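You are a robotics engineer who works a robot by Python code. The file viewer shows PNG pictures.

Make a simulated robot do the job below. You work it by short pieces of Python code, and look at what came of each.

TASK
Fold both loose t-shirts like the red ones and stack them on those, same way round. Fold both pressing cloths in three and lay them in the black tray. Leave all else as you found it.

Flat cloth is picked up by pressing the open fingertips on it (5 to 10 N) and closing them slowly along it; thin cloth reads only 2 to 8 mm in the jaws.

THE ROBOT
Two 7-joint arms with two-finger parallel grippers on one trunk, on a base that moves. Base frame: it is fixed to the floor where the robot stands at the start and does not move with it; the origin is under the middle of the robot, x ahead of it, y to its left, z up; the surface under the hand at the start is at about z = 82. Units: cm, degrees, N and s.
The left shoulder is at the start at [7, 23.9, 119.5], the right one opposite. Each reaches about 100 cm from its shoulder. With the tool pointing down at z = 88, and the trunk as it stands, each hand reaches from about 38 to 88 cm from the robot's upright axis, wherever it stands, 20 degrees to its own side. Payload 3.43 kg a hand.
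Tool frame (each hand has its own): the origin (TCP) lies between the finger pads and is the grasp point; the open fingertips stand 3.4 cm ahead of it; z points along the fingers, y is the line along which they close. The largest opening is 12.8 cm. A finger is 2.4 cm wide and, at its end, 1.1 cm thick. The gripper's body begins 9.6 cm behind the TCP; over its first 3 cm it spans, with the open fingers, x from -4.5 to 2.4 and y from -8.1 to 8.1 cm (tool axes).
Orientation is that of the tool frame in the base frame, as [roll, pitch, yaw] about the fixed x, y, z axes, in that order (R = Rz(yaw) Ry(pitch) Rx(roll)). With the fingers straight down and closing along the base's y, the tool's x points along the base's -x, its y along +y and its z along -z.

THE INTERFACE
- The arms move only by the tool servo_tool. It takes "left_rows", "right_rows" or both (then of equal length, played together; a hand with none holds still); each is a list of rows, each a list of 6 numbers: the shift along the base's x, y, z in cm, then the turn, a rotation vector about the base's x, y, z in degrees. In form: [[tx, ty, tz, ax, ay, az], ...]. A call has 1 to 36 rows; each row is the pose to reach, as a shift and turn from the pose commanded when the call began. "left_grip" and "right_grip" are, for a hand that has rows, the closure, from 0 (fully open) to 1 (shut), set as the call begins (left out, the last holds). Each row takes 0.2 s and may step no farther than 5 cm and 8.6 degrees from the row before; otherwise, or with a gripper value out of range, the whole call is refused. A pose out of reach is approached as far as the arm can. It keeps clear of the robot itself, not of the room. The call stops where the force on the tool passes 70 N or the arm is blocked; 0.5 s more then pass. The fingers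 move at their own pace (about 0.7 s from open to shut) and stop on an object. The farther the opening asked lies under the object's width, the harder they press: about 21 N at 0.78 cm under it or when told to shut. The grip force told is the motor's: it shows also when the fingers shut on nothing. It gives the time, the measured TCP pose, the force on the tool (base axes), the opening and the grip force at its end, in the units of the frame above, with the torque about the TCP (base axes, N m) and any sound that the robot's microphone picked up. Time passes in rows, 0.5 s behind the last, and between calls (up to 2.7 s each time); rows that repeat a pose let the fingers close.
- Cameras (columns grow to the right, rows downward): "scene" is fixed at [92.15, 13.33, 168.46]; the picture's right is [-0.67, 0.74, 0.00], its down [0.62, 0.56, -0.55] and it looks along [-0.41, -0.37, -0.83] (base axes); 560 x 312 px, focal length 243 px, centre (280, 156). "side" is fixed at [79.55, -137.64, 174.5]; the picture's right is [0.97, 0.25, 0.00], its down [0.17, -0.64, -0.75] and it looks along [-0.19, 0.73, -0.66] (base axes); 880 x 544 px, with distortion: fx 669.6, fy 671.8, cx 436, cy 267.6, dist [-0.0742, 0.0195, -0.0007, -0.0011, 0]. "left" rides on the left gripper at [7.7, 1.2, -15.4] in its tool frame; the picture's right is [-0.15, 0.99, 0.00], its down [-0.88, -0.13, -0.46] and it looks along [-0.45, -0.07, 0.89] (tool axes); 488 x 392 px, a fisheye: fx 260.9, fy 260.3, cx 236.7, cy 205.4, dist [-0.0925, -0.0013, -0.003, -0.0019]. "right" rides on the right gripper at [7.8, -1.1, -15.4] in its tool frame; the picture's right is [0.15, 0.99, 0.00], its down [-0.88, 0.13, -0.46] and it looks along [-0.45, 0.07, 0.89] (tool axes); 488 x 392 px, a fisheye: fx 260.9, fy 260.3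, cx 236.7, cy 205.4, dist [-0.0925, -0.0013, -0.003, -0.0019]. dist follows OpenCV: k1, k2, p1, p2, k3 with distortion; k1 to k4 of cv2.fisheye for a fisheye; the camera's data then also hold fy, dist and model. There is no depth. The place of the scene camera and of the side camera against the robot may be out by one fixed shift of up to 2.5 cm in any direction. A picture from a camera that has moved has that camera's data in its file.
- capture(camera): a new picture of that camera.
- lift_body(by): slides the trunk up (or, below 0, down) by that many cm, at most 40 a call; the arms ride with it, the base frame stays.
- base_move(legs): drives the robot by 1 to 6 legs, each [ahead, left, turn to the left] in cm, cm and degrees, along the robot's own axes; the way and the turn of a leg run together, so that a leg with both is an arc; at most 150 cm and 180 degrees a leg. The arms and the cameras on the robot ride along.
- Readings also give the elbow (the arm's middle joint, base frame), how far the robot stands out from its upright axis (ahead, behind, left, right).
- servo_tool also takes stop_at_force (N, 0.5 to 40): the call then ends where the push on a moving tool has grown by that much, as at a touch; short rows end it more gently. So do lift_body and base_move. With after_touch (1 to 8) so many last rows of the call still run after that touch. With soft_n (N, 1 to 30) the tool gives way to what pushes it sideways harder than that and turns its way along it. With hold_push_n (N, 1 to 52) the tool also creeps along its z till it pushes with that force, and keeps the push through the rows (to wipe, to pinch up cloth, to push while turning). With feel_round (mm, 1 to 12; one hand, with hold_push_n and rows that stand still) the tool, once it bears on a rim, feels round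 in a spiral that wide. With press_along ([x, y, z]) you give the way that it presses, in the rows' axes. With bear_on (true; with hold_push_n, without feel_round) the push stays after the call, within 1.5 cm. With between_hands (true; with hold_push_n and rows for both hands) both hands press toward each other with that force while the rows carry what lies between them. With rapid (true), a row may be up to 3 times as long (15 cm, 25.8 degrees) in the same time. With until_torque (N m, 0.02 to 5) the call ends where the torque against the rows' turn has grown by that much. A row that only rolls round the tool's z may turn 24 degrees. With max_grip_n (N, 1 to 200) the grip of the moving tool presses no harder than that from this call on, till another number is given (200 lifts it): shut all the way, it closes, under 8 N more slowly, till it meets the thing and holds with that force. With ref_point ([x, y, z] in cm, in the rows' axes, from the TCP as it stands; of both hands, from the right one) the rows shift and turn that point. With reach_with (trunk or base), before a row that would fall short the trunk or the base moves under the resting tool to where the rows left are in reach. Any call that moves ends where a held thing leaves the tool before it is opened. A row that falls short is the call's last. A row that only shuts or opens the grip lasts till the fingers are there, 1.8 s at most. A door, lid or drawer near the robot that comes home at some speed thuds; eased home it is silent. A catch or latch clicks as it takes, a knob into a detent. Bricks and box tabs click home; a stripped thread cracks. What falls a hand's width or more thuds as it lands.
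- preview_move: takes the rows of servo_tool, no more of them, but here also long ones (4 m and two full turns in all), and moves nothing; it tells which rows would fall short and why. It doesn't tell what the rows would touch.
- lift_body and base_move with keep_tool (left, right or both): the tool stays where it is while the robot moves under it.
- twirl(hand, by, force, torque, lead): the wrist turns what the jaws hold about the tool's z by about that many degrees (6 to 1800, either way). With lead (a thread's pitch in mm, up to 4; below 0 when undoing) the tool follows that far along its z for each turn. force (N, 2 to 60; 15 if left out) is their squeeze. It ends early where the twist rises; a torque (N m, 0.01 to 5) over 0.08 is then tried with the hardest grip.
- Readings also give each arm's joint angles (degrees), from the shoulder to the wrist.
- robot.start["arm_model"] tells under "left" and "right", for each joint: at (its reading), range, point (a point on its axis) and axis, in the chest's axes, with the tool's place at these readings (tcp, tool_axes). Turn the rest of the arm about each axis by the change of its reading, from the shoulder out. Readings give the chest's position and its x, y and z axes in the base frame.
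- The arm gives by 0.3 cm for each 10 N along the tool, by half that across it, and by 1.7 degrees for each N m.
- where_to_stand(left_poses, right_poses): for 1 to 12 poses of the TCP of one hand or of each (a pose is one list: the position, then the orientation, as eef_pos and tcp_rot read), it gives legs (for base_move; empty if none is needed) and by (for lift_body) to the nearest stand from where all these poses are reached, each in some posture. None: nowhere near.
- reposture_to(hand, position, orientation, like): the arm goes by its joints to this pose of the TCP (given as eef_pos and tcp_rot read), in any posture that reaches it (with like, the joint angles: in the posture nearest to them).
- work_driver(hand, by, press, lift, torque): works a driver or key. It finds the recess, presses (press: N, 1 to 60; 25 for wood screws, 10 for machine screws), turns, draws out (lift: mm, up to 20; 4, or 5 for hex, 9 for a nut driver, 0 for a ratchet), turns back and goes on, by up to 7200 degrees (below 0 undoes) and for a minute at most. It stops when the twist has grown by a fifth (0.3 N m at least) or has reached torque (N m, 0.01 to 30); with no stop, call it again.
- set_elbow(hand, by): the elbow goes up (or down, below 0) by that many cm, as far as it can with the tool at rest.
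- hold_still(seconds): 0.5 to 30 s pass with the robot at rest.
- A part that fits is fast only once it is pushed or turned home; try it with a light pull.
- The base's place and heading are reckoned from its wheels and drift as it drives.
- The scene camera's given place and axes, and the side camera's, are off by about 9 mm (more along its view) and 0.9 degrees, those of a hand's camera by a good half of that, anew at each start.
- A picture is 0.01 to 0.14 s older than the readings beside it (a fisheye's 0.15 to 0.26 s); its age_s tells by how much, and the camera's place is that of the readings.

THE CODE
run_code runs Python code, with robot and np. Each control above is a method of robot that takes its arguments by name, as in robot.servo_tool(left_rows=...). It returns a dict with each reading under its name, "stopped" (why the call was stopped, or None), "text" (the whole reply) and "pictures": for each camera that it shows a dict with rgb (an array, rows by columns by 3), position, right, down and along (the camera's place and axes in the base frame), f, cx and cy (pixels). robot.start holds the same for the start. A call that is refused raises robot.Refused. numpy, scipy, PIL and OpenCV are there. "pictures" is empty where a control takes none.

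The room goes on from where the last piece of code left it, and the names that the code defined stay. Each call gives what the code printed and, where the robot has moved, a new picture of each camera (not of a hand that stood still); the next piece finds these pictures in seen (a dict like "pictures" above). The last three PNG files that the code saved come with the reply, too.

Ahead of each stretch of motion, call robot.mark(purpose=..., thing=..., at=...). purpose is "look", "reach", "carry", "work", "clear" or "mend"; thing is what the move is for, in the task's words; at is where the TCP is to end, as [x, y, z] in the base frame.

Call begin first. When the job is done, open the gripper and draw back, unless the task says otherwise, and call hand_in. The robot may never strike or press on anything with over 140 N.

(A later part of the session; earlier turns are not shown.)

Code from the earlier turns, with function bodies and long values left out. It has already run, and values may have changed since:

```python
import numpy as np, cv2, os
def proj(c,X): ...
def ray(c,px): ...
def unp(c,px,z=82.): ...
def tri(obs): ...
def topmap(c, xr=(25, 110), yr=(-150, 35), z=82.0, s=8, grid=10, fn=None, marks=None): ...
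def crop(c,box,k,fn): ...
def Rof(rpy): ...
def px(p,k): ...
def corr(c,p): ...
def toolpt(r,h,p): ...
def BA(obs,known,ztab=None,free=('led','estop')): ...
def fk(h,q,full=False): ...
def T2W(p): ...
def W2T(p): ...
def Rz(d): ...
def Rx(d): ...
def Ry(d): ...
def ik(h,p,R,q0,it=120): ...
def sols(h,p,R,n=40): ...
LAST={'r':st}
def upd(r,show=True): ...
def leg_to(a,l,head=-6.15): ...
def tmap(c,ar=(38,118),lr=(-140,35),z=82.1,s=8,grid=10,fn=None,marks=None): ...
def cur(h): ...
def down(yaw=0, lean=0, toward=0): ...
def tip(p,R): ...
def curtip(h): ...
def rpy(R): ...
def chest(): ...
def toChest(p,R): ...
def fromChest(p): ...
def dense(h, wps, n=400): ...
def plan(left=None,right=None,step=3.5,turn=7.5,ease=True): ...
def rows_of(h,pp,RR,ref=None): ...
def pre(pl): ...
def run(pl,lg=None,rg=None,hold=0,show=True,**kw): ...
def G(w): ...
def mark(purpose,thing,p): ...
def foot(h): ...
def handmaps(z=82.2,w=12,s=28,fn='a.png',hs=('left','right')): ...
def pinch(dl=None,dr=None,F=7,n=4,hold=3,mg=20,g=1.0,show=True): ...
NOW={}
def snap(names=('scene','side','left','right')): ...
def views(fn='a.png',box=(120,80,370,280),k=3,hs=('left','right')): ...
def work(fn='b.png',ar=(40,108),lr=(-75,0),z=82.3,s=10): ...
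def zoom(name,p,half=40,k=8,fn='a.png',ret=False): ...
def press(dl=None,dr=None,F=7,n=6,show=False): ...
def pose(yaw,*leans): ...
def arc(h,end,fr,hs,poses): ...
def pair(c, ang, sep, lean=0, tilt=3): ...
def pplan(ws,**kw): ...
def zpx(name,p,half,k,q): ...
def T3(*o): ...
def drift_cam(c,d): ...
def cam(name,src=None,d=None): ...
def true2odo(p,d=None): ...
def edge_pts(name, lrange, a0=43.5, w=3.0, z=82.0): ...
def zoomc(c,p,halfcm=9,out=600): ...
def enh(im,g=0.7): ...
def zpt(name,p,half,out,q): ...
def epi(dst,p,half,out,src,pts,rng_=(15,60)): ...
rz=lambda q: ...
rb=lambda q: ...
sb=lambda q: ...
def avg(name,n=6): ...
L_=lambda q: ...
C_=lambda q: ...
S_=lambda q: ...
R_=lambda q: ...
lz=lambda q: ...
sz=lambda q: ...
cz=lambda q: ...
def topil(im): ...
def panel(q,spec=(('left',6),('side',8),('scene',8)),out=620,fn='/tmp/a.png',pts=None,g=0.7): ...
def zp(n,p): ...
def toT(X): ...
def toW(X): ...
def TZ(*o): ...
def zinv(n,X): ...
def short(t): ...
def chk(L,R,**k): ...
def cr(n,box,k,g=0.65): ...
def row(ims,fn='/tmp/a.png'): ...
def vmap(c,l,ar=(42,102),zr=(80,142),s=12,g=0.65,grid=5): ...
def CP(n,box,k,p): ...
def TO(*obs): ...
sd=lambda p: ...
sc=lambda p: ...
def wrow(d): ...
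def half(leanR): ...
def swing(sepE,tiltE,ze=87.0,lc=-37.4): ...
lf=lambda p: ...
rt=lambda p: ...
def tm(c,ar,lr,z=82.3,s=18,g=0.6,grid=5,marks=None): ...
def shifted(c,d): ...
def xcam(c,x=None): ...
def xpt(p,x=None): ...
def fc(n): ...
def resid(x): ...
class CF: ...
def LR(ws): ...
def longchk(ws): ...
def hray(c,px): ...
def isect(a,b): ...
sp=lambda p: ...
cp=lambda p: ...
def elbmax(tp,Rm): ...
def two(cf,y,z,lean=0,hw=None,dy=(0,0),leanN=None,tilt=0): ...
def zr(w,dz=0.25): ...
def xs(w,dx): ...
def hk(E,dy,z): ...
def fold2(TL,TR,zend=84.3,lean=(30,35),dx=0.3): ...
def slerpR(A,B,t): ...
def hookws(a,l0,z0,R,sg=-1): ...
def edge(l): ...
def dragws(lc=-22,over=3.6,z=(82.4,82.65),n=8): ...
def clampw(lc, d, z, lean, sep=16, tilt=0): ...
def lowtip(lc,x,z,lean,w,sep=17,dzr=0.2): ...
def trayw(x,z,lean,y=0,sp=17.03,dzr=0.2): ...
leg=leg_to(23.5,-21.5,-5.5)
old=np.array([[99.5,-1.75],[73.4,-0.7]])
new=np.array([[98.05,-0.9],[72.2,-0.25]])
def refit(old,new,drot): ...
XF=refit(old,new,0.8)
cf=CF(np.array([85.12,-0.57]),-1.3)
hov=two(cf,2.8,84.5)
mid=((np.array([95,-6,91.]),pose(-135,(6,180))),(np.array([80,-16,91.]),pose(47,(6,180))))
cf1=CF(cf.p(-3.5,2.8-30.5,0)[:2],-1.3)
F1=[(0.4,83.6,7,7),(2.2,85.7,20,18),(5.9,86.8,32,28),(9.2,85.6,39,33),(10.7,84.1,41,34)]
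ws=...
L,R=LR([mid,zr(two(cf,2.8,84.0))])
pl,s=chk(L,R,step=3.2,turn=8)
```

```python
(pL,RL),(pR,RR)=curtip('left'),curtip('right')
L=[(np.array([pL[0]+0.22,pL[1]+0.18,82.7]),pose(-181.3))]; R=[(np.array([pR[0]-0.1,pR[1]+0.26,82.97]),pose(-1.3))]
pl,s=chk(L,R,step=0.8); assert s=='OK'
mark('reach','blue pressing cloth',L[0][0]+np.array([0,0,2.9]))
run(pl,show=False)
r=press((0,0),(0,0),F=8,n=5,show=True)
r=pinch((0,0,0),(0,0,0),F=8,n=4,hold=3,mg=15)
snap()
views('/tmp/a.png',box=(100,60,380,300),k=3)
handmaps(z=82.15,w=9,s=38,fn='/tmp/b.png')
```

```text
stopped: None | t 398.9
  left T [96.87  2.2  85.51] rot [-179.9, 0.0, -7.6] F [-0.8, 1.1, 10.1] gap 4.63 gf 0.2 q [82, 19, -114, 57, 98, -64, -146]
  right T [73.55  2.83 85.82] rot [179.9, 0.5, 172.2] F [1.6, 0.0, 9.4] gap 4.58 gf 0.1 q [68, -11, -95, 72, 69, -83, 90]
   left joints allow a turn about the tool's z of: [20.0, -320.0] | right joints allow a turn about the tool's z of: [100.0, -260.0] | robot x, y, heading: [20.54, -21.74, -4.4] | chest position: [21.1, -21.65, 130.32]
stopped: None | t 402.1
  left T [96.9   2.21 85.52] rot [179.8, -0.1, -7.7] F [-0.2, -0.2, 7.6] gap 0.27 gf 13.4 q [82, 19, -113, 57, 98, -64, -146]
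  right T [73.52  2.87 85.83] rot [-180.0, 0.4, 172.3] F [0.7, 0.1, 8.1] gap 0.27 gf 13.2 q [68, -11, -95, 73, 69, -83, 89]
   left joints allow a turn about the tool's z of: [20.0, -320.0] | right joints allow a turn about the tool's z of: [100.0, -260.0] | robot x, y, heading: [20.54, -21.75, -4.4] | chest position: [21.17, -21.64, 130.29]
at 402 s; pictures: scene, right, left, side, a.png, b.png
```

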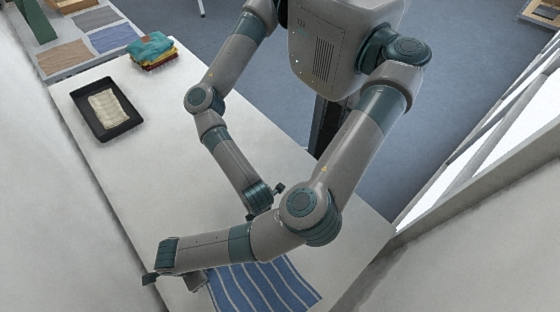

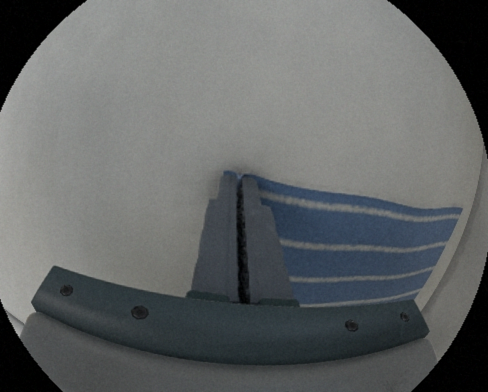

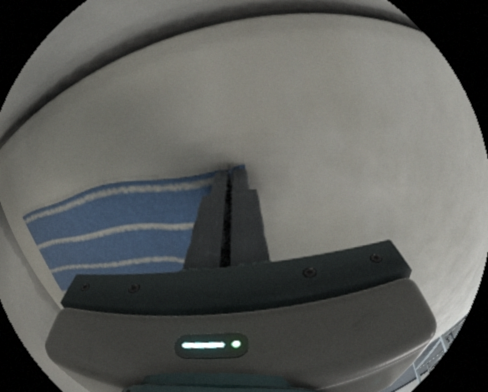

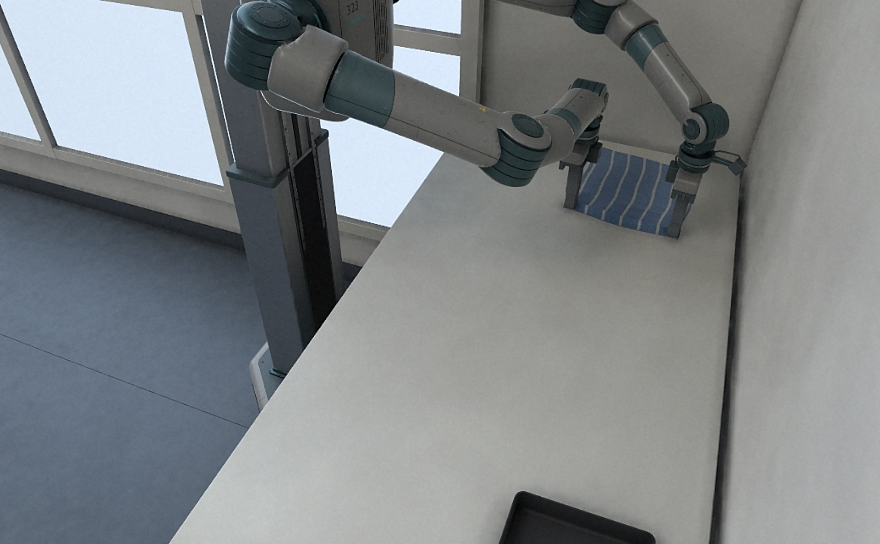

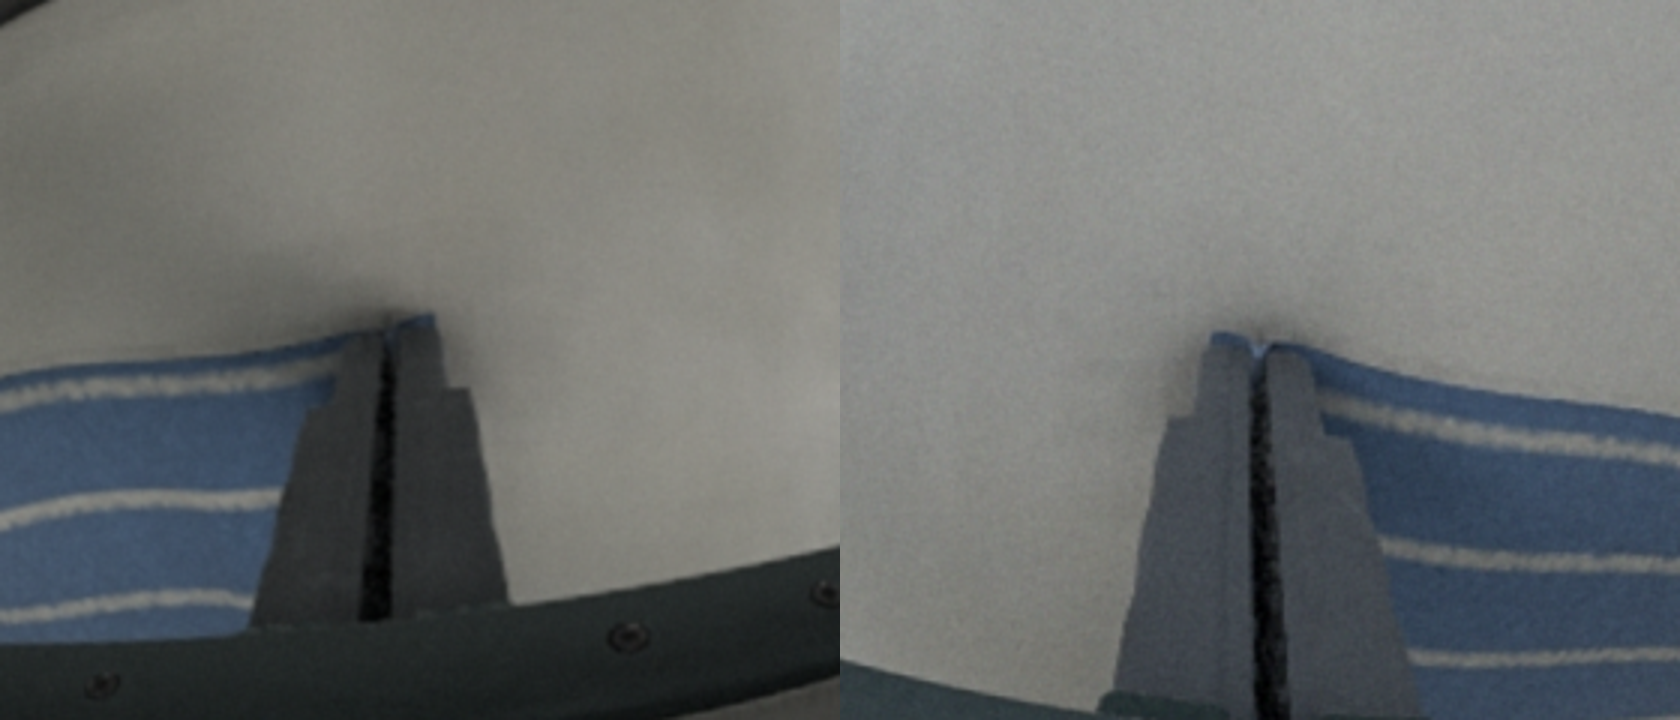

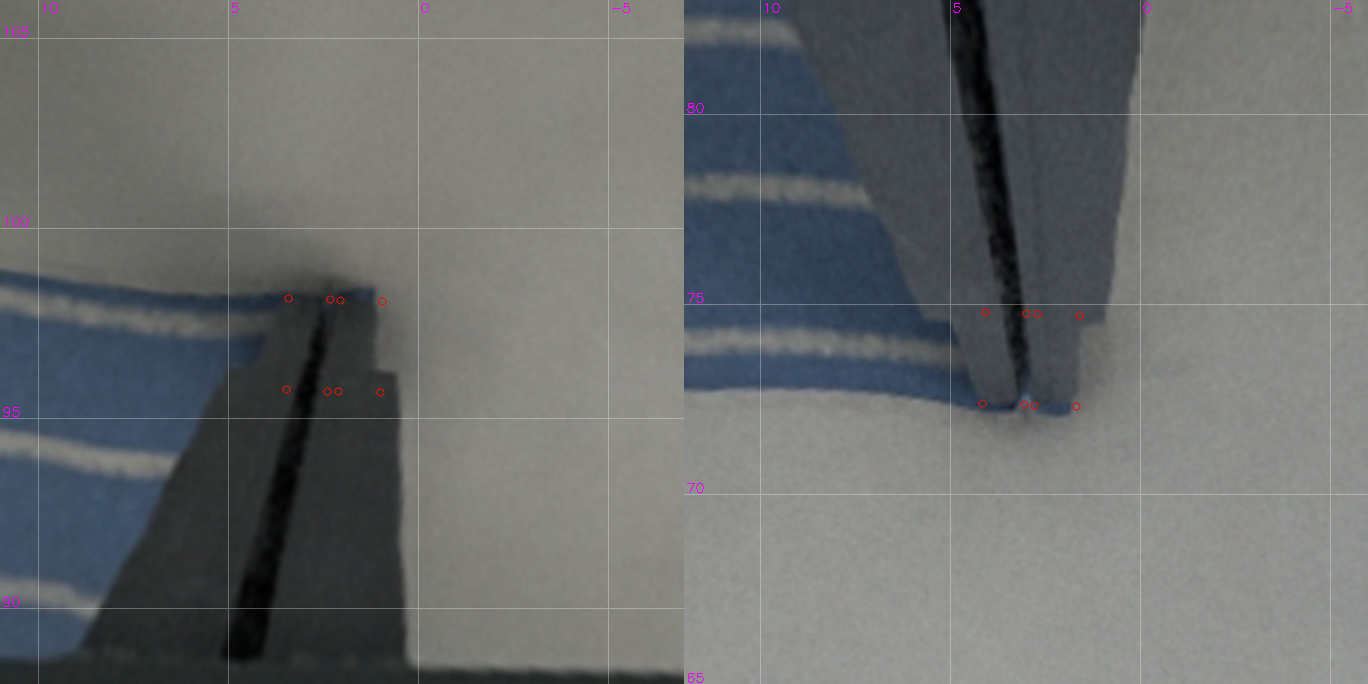

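```python
(pL,RL),(pR,RR)=curtip('left'),curtip('right')
cf=CF(((pL+pR)/2)[:2],-1.4); HW=np.linalg.norm((pL-pR)[:2])/2; print(cf.O,HW)
def cfd(dx,dy): return CF(cf.p(dx,dy,0)[:2],-1.4)
W=[zr(two(cfd(0,-0.6),0,82.75)),zr(two(cfd(-1.8,-8),0,82.85)),zr(two(cfd(-3.5,-18),0,82.85)),zr(two(cfd(-3.6,-30.3),0,82.8))]
L,R=LR(W); pl,s=chk(L,R,step=2.5); print(s,len(pl['left'][0])); assert s=='OK'
mark('carry','blue pressing cloth',L[-1][0]+np.array([0,0,3.4]))
run(pl,lg=1,rg=1,max_grip_n=200)
snap()
views('/tmp/a.png',box=(100,60,380,300),k=3)
row([tm(fc('side'),(62,102),(-36,8),z=82.1,s=18),tm(fc('scene'),(62,102),(-36,8),z=82.1,s=18)],'/tmp/b.png')
row([tm(cam('left'),(80,102),(-34,6),z=82.1,s=20),tm(cam('right'),(62,84),(-34,6),z=82.1,s=20)],'/tmp/c.png')
```

```text
[85.22260714  2.53677869] 11.688307454868754
OK 14
stopped: None | t 406.4
  left T [ 92.58 -27.99  85.8 ] rot [-179.6, 0.3, -7.7] F [-0.7, 0.0, 0.3] gap 0.26 gf 20.3 q [79, -11, -111, 41, 96, -70, -130]
  right T [ 69.26 -27.51  86.03] rot [-180.0, -0.3, 172.8] F [1.6, -0.2, 0.1] gap 0.26 gf 21.0 q [69, 30, -98, 117, 65, -82, 93]
   left joints allow a turn about the tool's z of: [40.0, -310.0] | right joints allow a turn about the tool's z of: [100.0, -280.0] | robot x, y, heading: [20.54, -21.75, -4.4] | chest position: [21.29, -21.93, 130.27]
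at 406 s; pictures: scene, right, left, side, a.png, b.png, c.png
```

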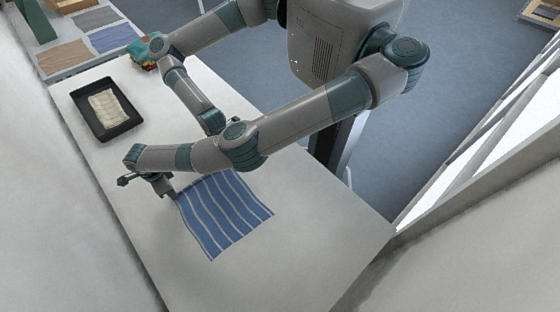

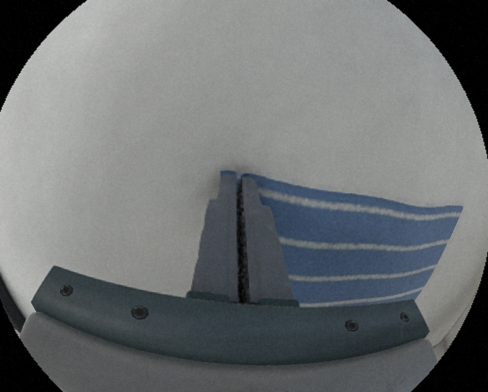

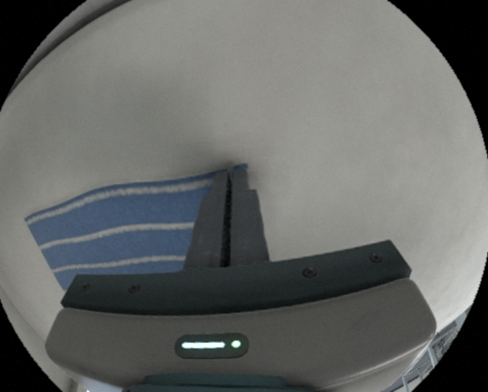

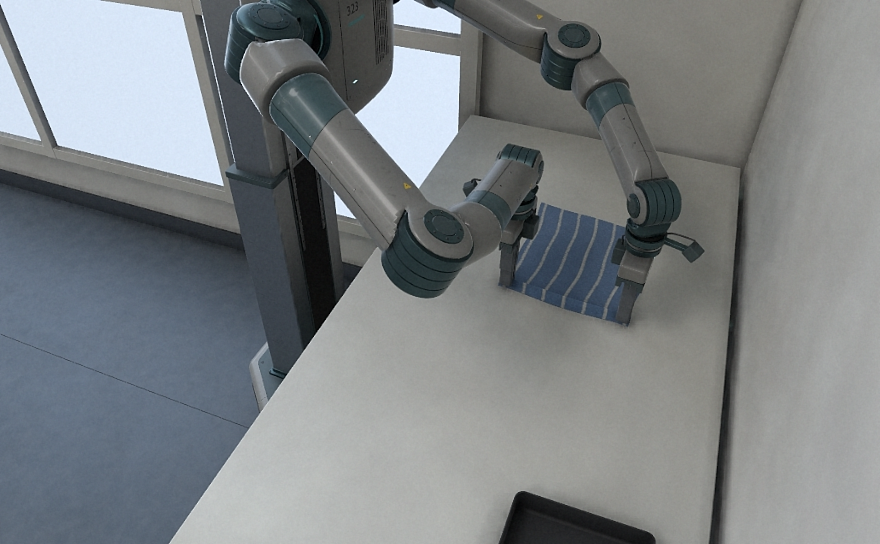

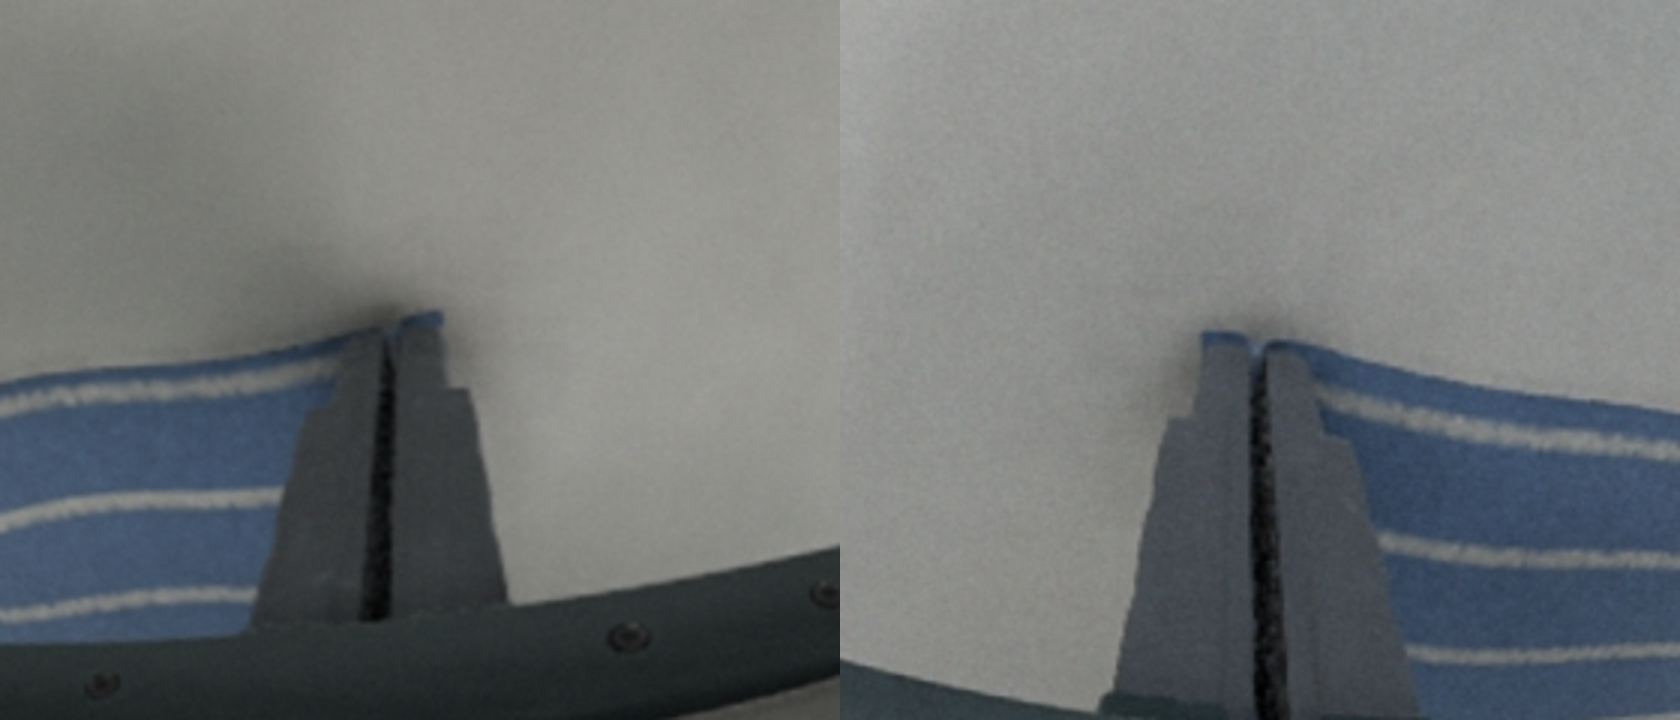

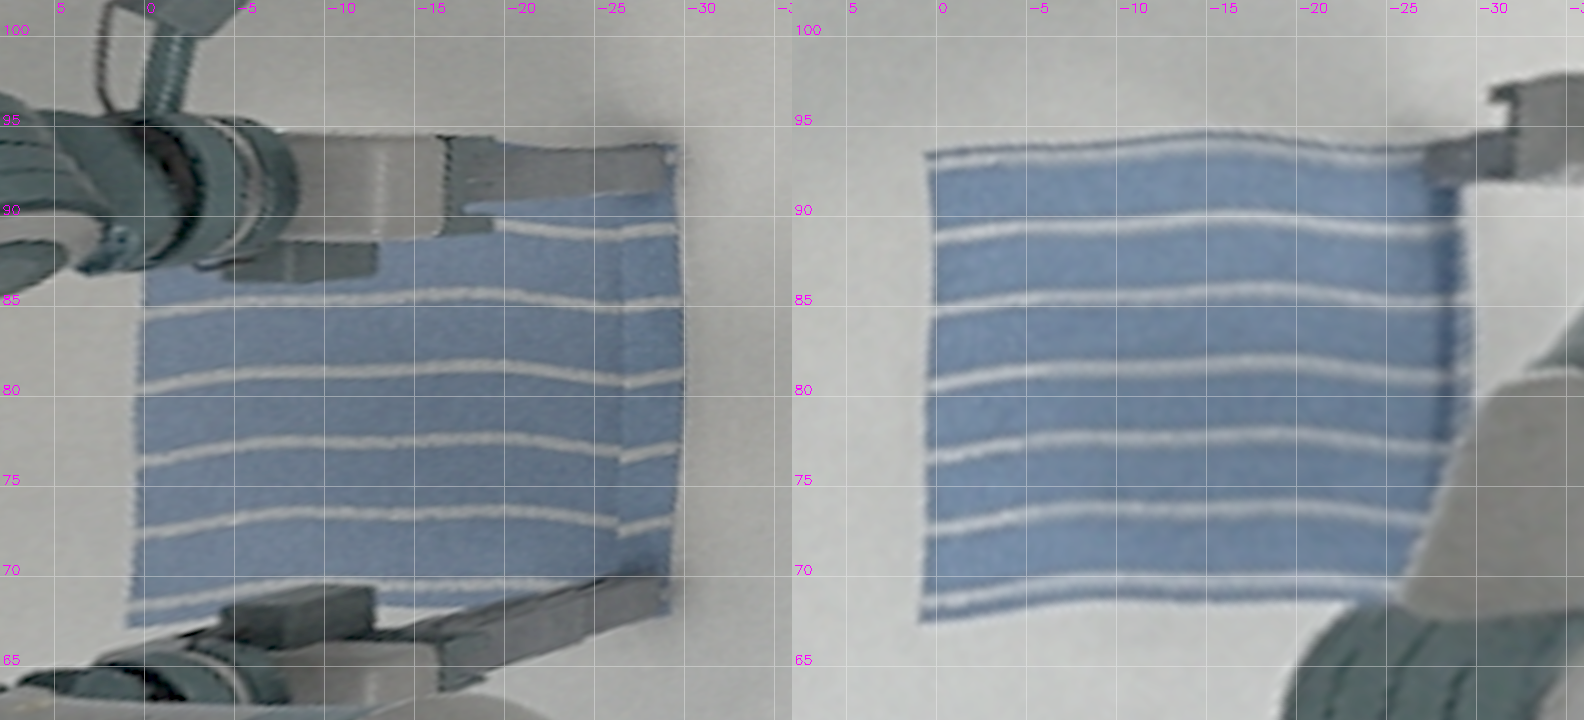

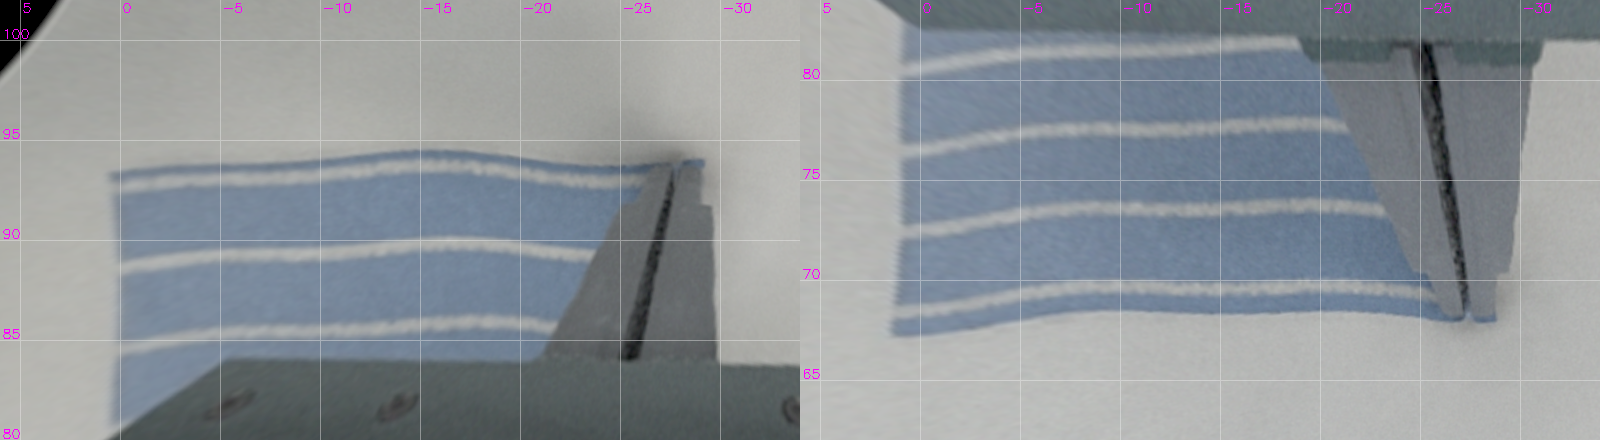

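```python
(pL,RL),(pR,RR)=curtip('left'),curtip('right')
cf=CF(((pL+pR)/2)[:2],-1.4); print(cf.O)
F1=[(0.45,83.6,7,7),(2.5,86.0,20,18),(6.7,87.4,32,28),(10.4,86.0,39,33),(12.1,84.1,41,35)]
W=[zr(two(cf,y,z,a,leanN=b),0.2) for y,z,a,b in F1]
L,R=LR(W); pl,s=chk(L,R,step=1.3,turn=6); print(s,len(pl['left'][0])); assert s=='OK'
print([elbmax(*w) for w in L])
mark('work','blue pressing cloth',L[-1][0]-3.4*L[-1][1][:,2])
run(pl)
print(toT(LAST['r']['left_elbow']))
snap()
views('/tmp/a.png',box=(100,60,380,300),k=3)
row([tm(fc('side'),(62,102),(-36,8),z=82.3,s=18),tm(fc('scene'),(62,102),(-36,8),z=82.3,s=18)],'/tmp/b.png')
row([tm(cam('left'),(82,102),(-30,4),z=82.3,s=24),tm(cam('right'),(62,82),(-30,4),z=82.3,s=24)],'/tmp/c.png')
```

```text
[ 80.90121076 -27.73848163]
OK 15
[(array([ 70.2,  -0. , 117.5]), np.float64(72.4)), (array([ 70.5,   8.2, 118. ]), np.float64(69.4)), (array([ 69.2,  15.6, 117.8]), np.float64(67.7)), (array([ 67.5,  19.2, 116.4]), np.float64(68.1)), (array([ 66.8,  19.8, 115.2]), np.float64(68.9))]
stopped: None | t 410.8
  left T [ 92.89 -13.61  86.71] rot [138.9, -0.1, -7.5] F [-0.5, -1.8, 0.4] gap 0.26 gf 21.5 q [68, 24, -89, 64, 115, -52, -160]
  right T [ 69.52 -13.37  87.12] rot [-145.0, 0.4, 172.4] F [0.3, -1.2, -0.3] gap 0.26 gf 21.1 q [78, -11, -114, 82, 86, -101, 100]
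   left joints allow a turn about the tool's z of: [10.0, -350.0] | right joints allow a turn about the tool's z of: [70.0, -270.0] | robot x, y, heading: [20.54, -21.75, -4.4] | chest position: [21.33, -21.62, 130.26]
[ 66.3153603   20.22085529 115.1       ]
at 411 s; pictures: scene, right, left, side, a.png, b.png, c.png
```

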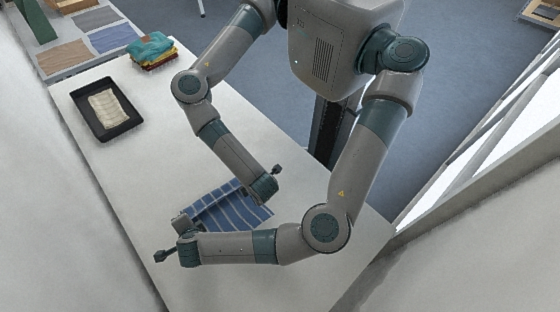

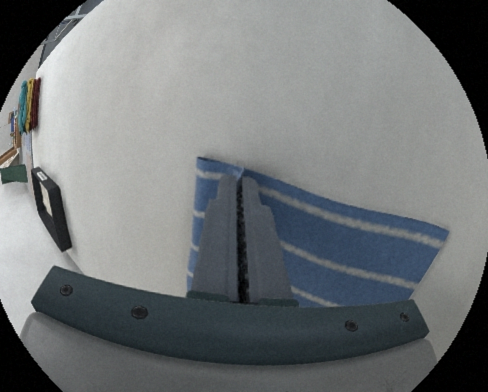

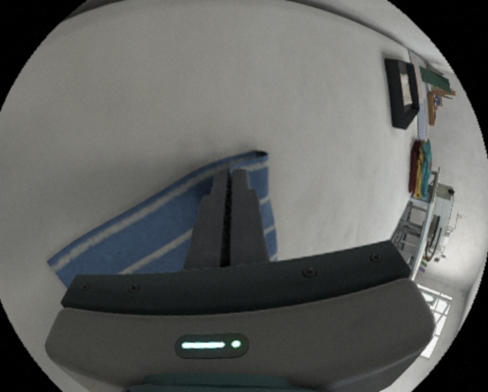

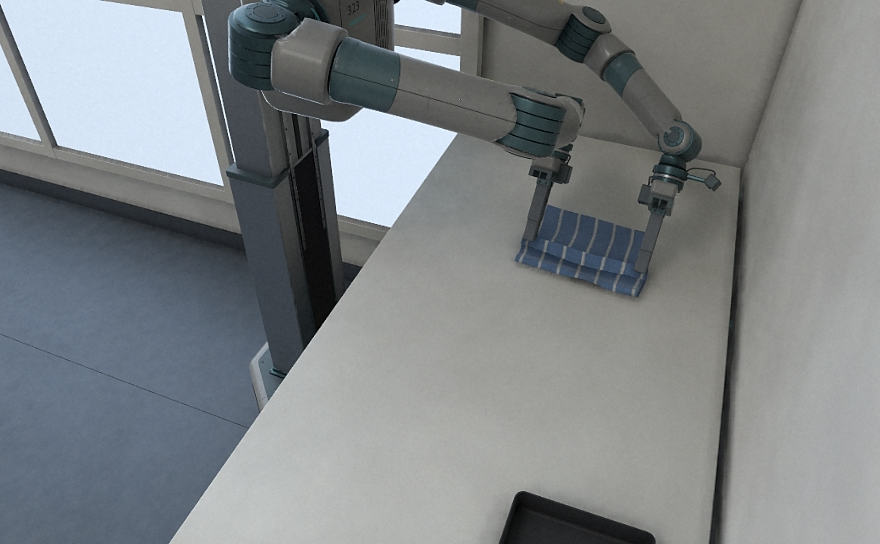

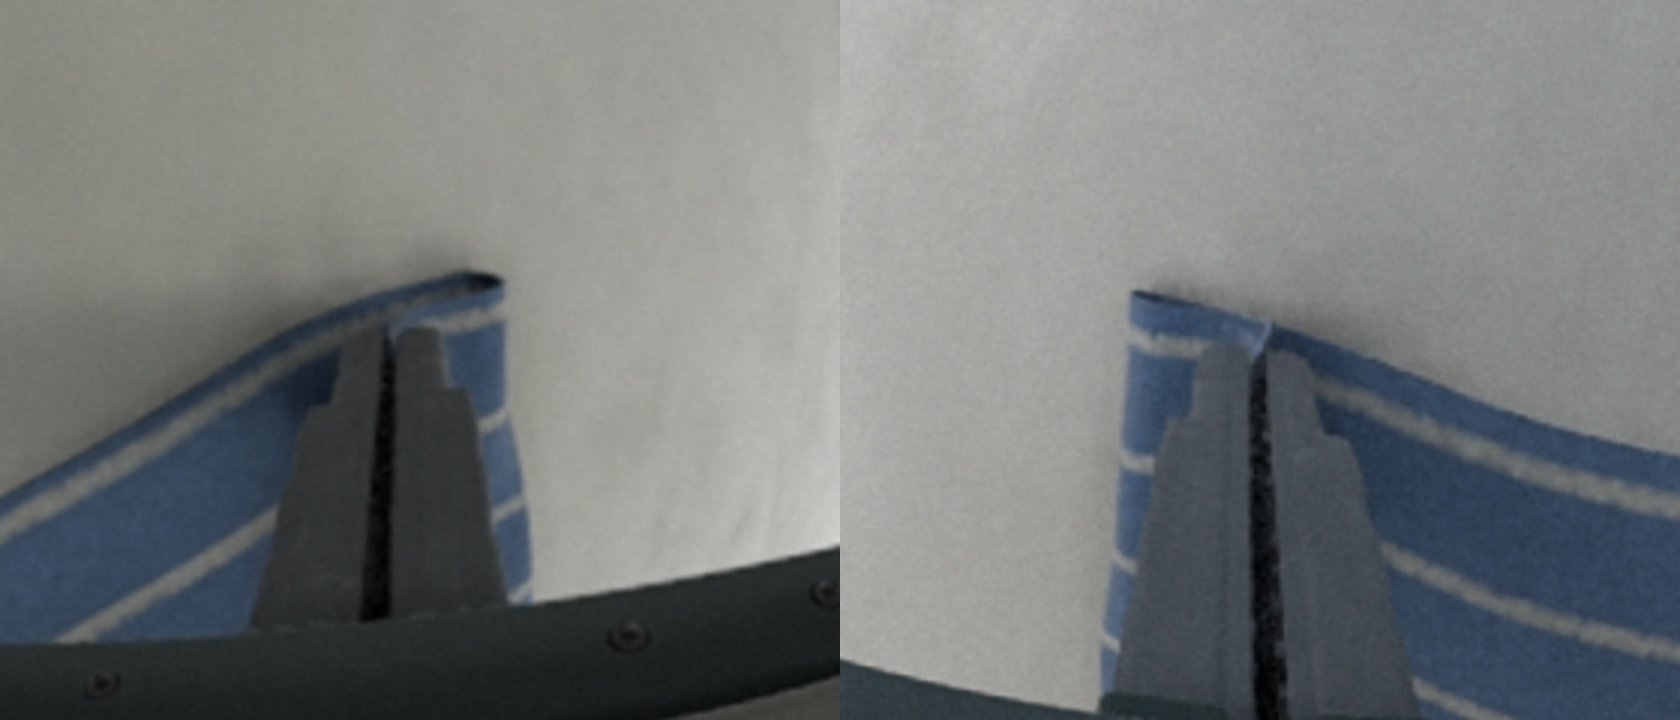

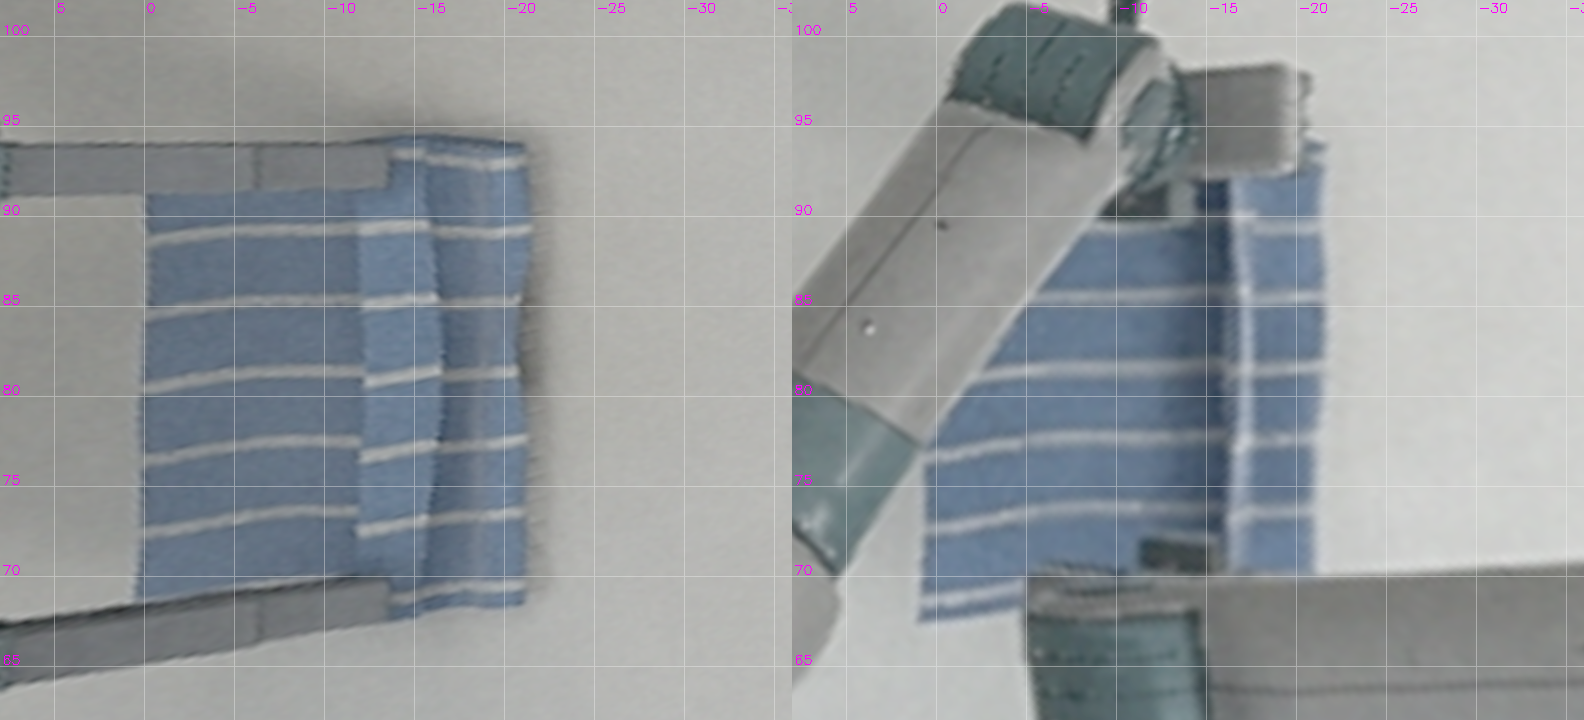

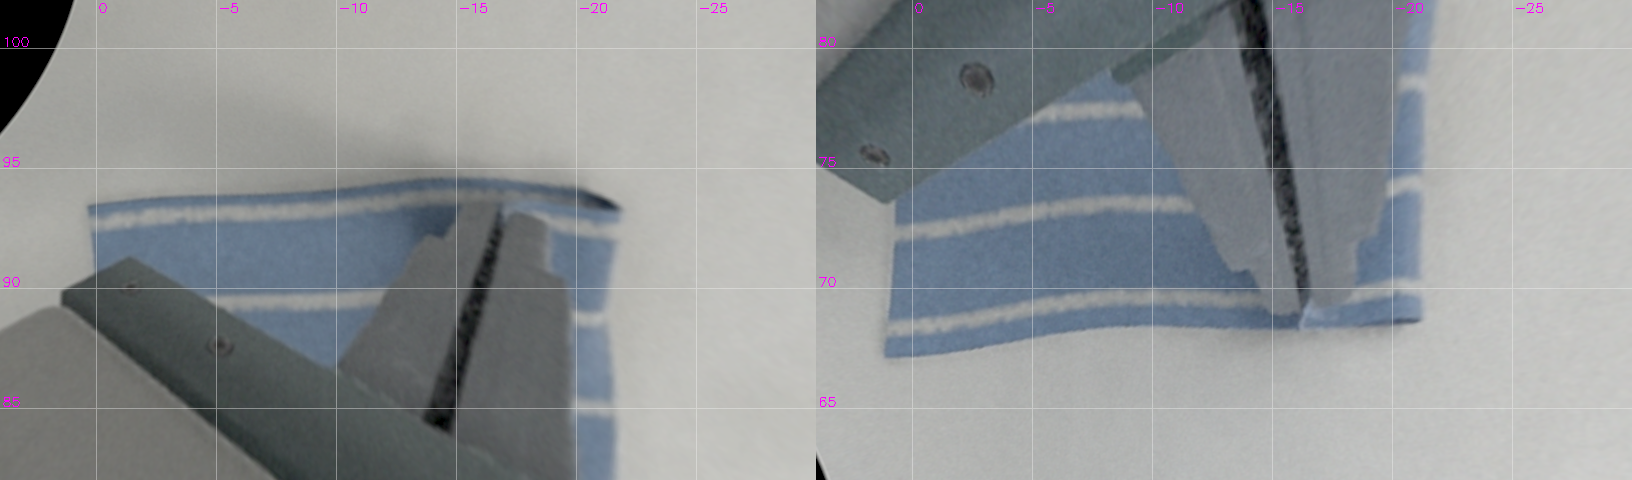

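```python
(pL,RL),(pR,RR)=curtip('left'),curtip('right')
UL=pose(cf.ang-180); UR=pose(cf.ang)
L2=[(pL+np.array([0,0,0.4]),RL),(pL+np.array([0,0.3,0.9]),slerpR(RL,UL,0.4)),(pL+np.array([0,0.9,0.8]),UL)]
R2=[(pR+np.array([0,0,0.4]),RR),(pR+np.array([0,0.3,0.9]),slerpR(RR,UR,0.4)),(pR+np.array([0,0.9,0.8]),UR)]
pl,s=chk(L2,R2,step=0.5,turn=6.5); print(s,len(pl['left'][0])); assert s=='OK'
mark('clear','blue pressing cloth',L2[-1][0]+np.array([0,0,3.4]))
run(pl,lg=G(3.6),rg=G(3.6))
snap()
views('/tmp/a.png',box=(100,60,380,300),k=3)
row([tm(fc('side'),(62,102),(-36,8),z=82.5,s=18),tm(fc('scene'),(62,102),(-36,8),z=82.5,s=18)],'/tmp/b.png')
handmaps(z=82.7,w=10,s=34,fn='/tmp/c.png')
```

```text
OK 9
stopped: None | t 413.9
  left T [ 92.81 -14.98  88.29] rot [179.9, -0.1, -7.4] F [0.0, -0.1, -0.3] gap 3.55 gf 0.1 q [85, 7, -113, 64, 96, -66, -126]
  right T [ 69.49 -14.49  88.58] rot [-179.9, -0.3, 172.6] F [-0.2, 0.6, 0.3] gap 3.55 gf 0.0 q [78, 11, -105, 107, 74, -77, 102]
   left joints allow a turn about the tool's z of: [40.0, -310.0] | right joints allow a turn about the tool's z of: [90.0, -280.0] | robot x, y, heading: [20.54, -21.75, -4.4] | chest position: [21.33, -21.77, 130.27]
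at 414 s; pictures: scene, right, left, side, a.png, b.png, c.png
```

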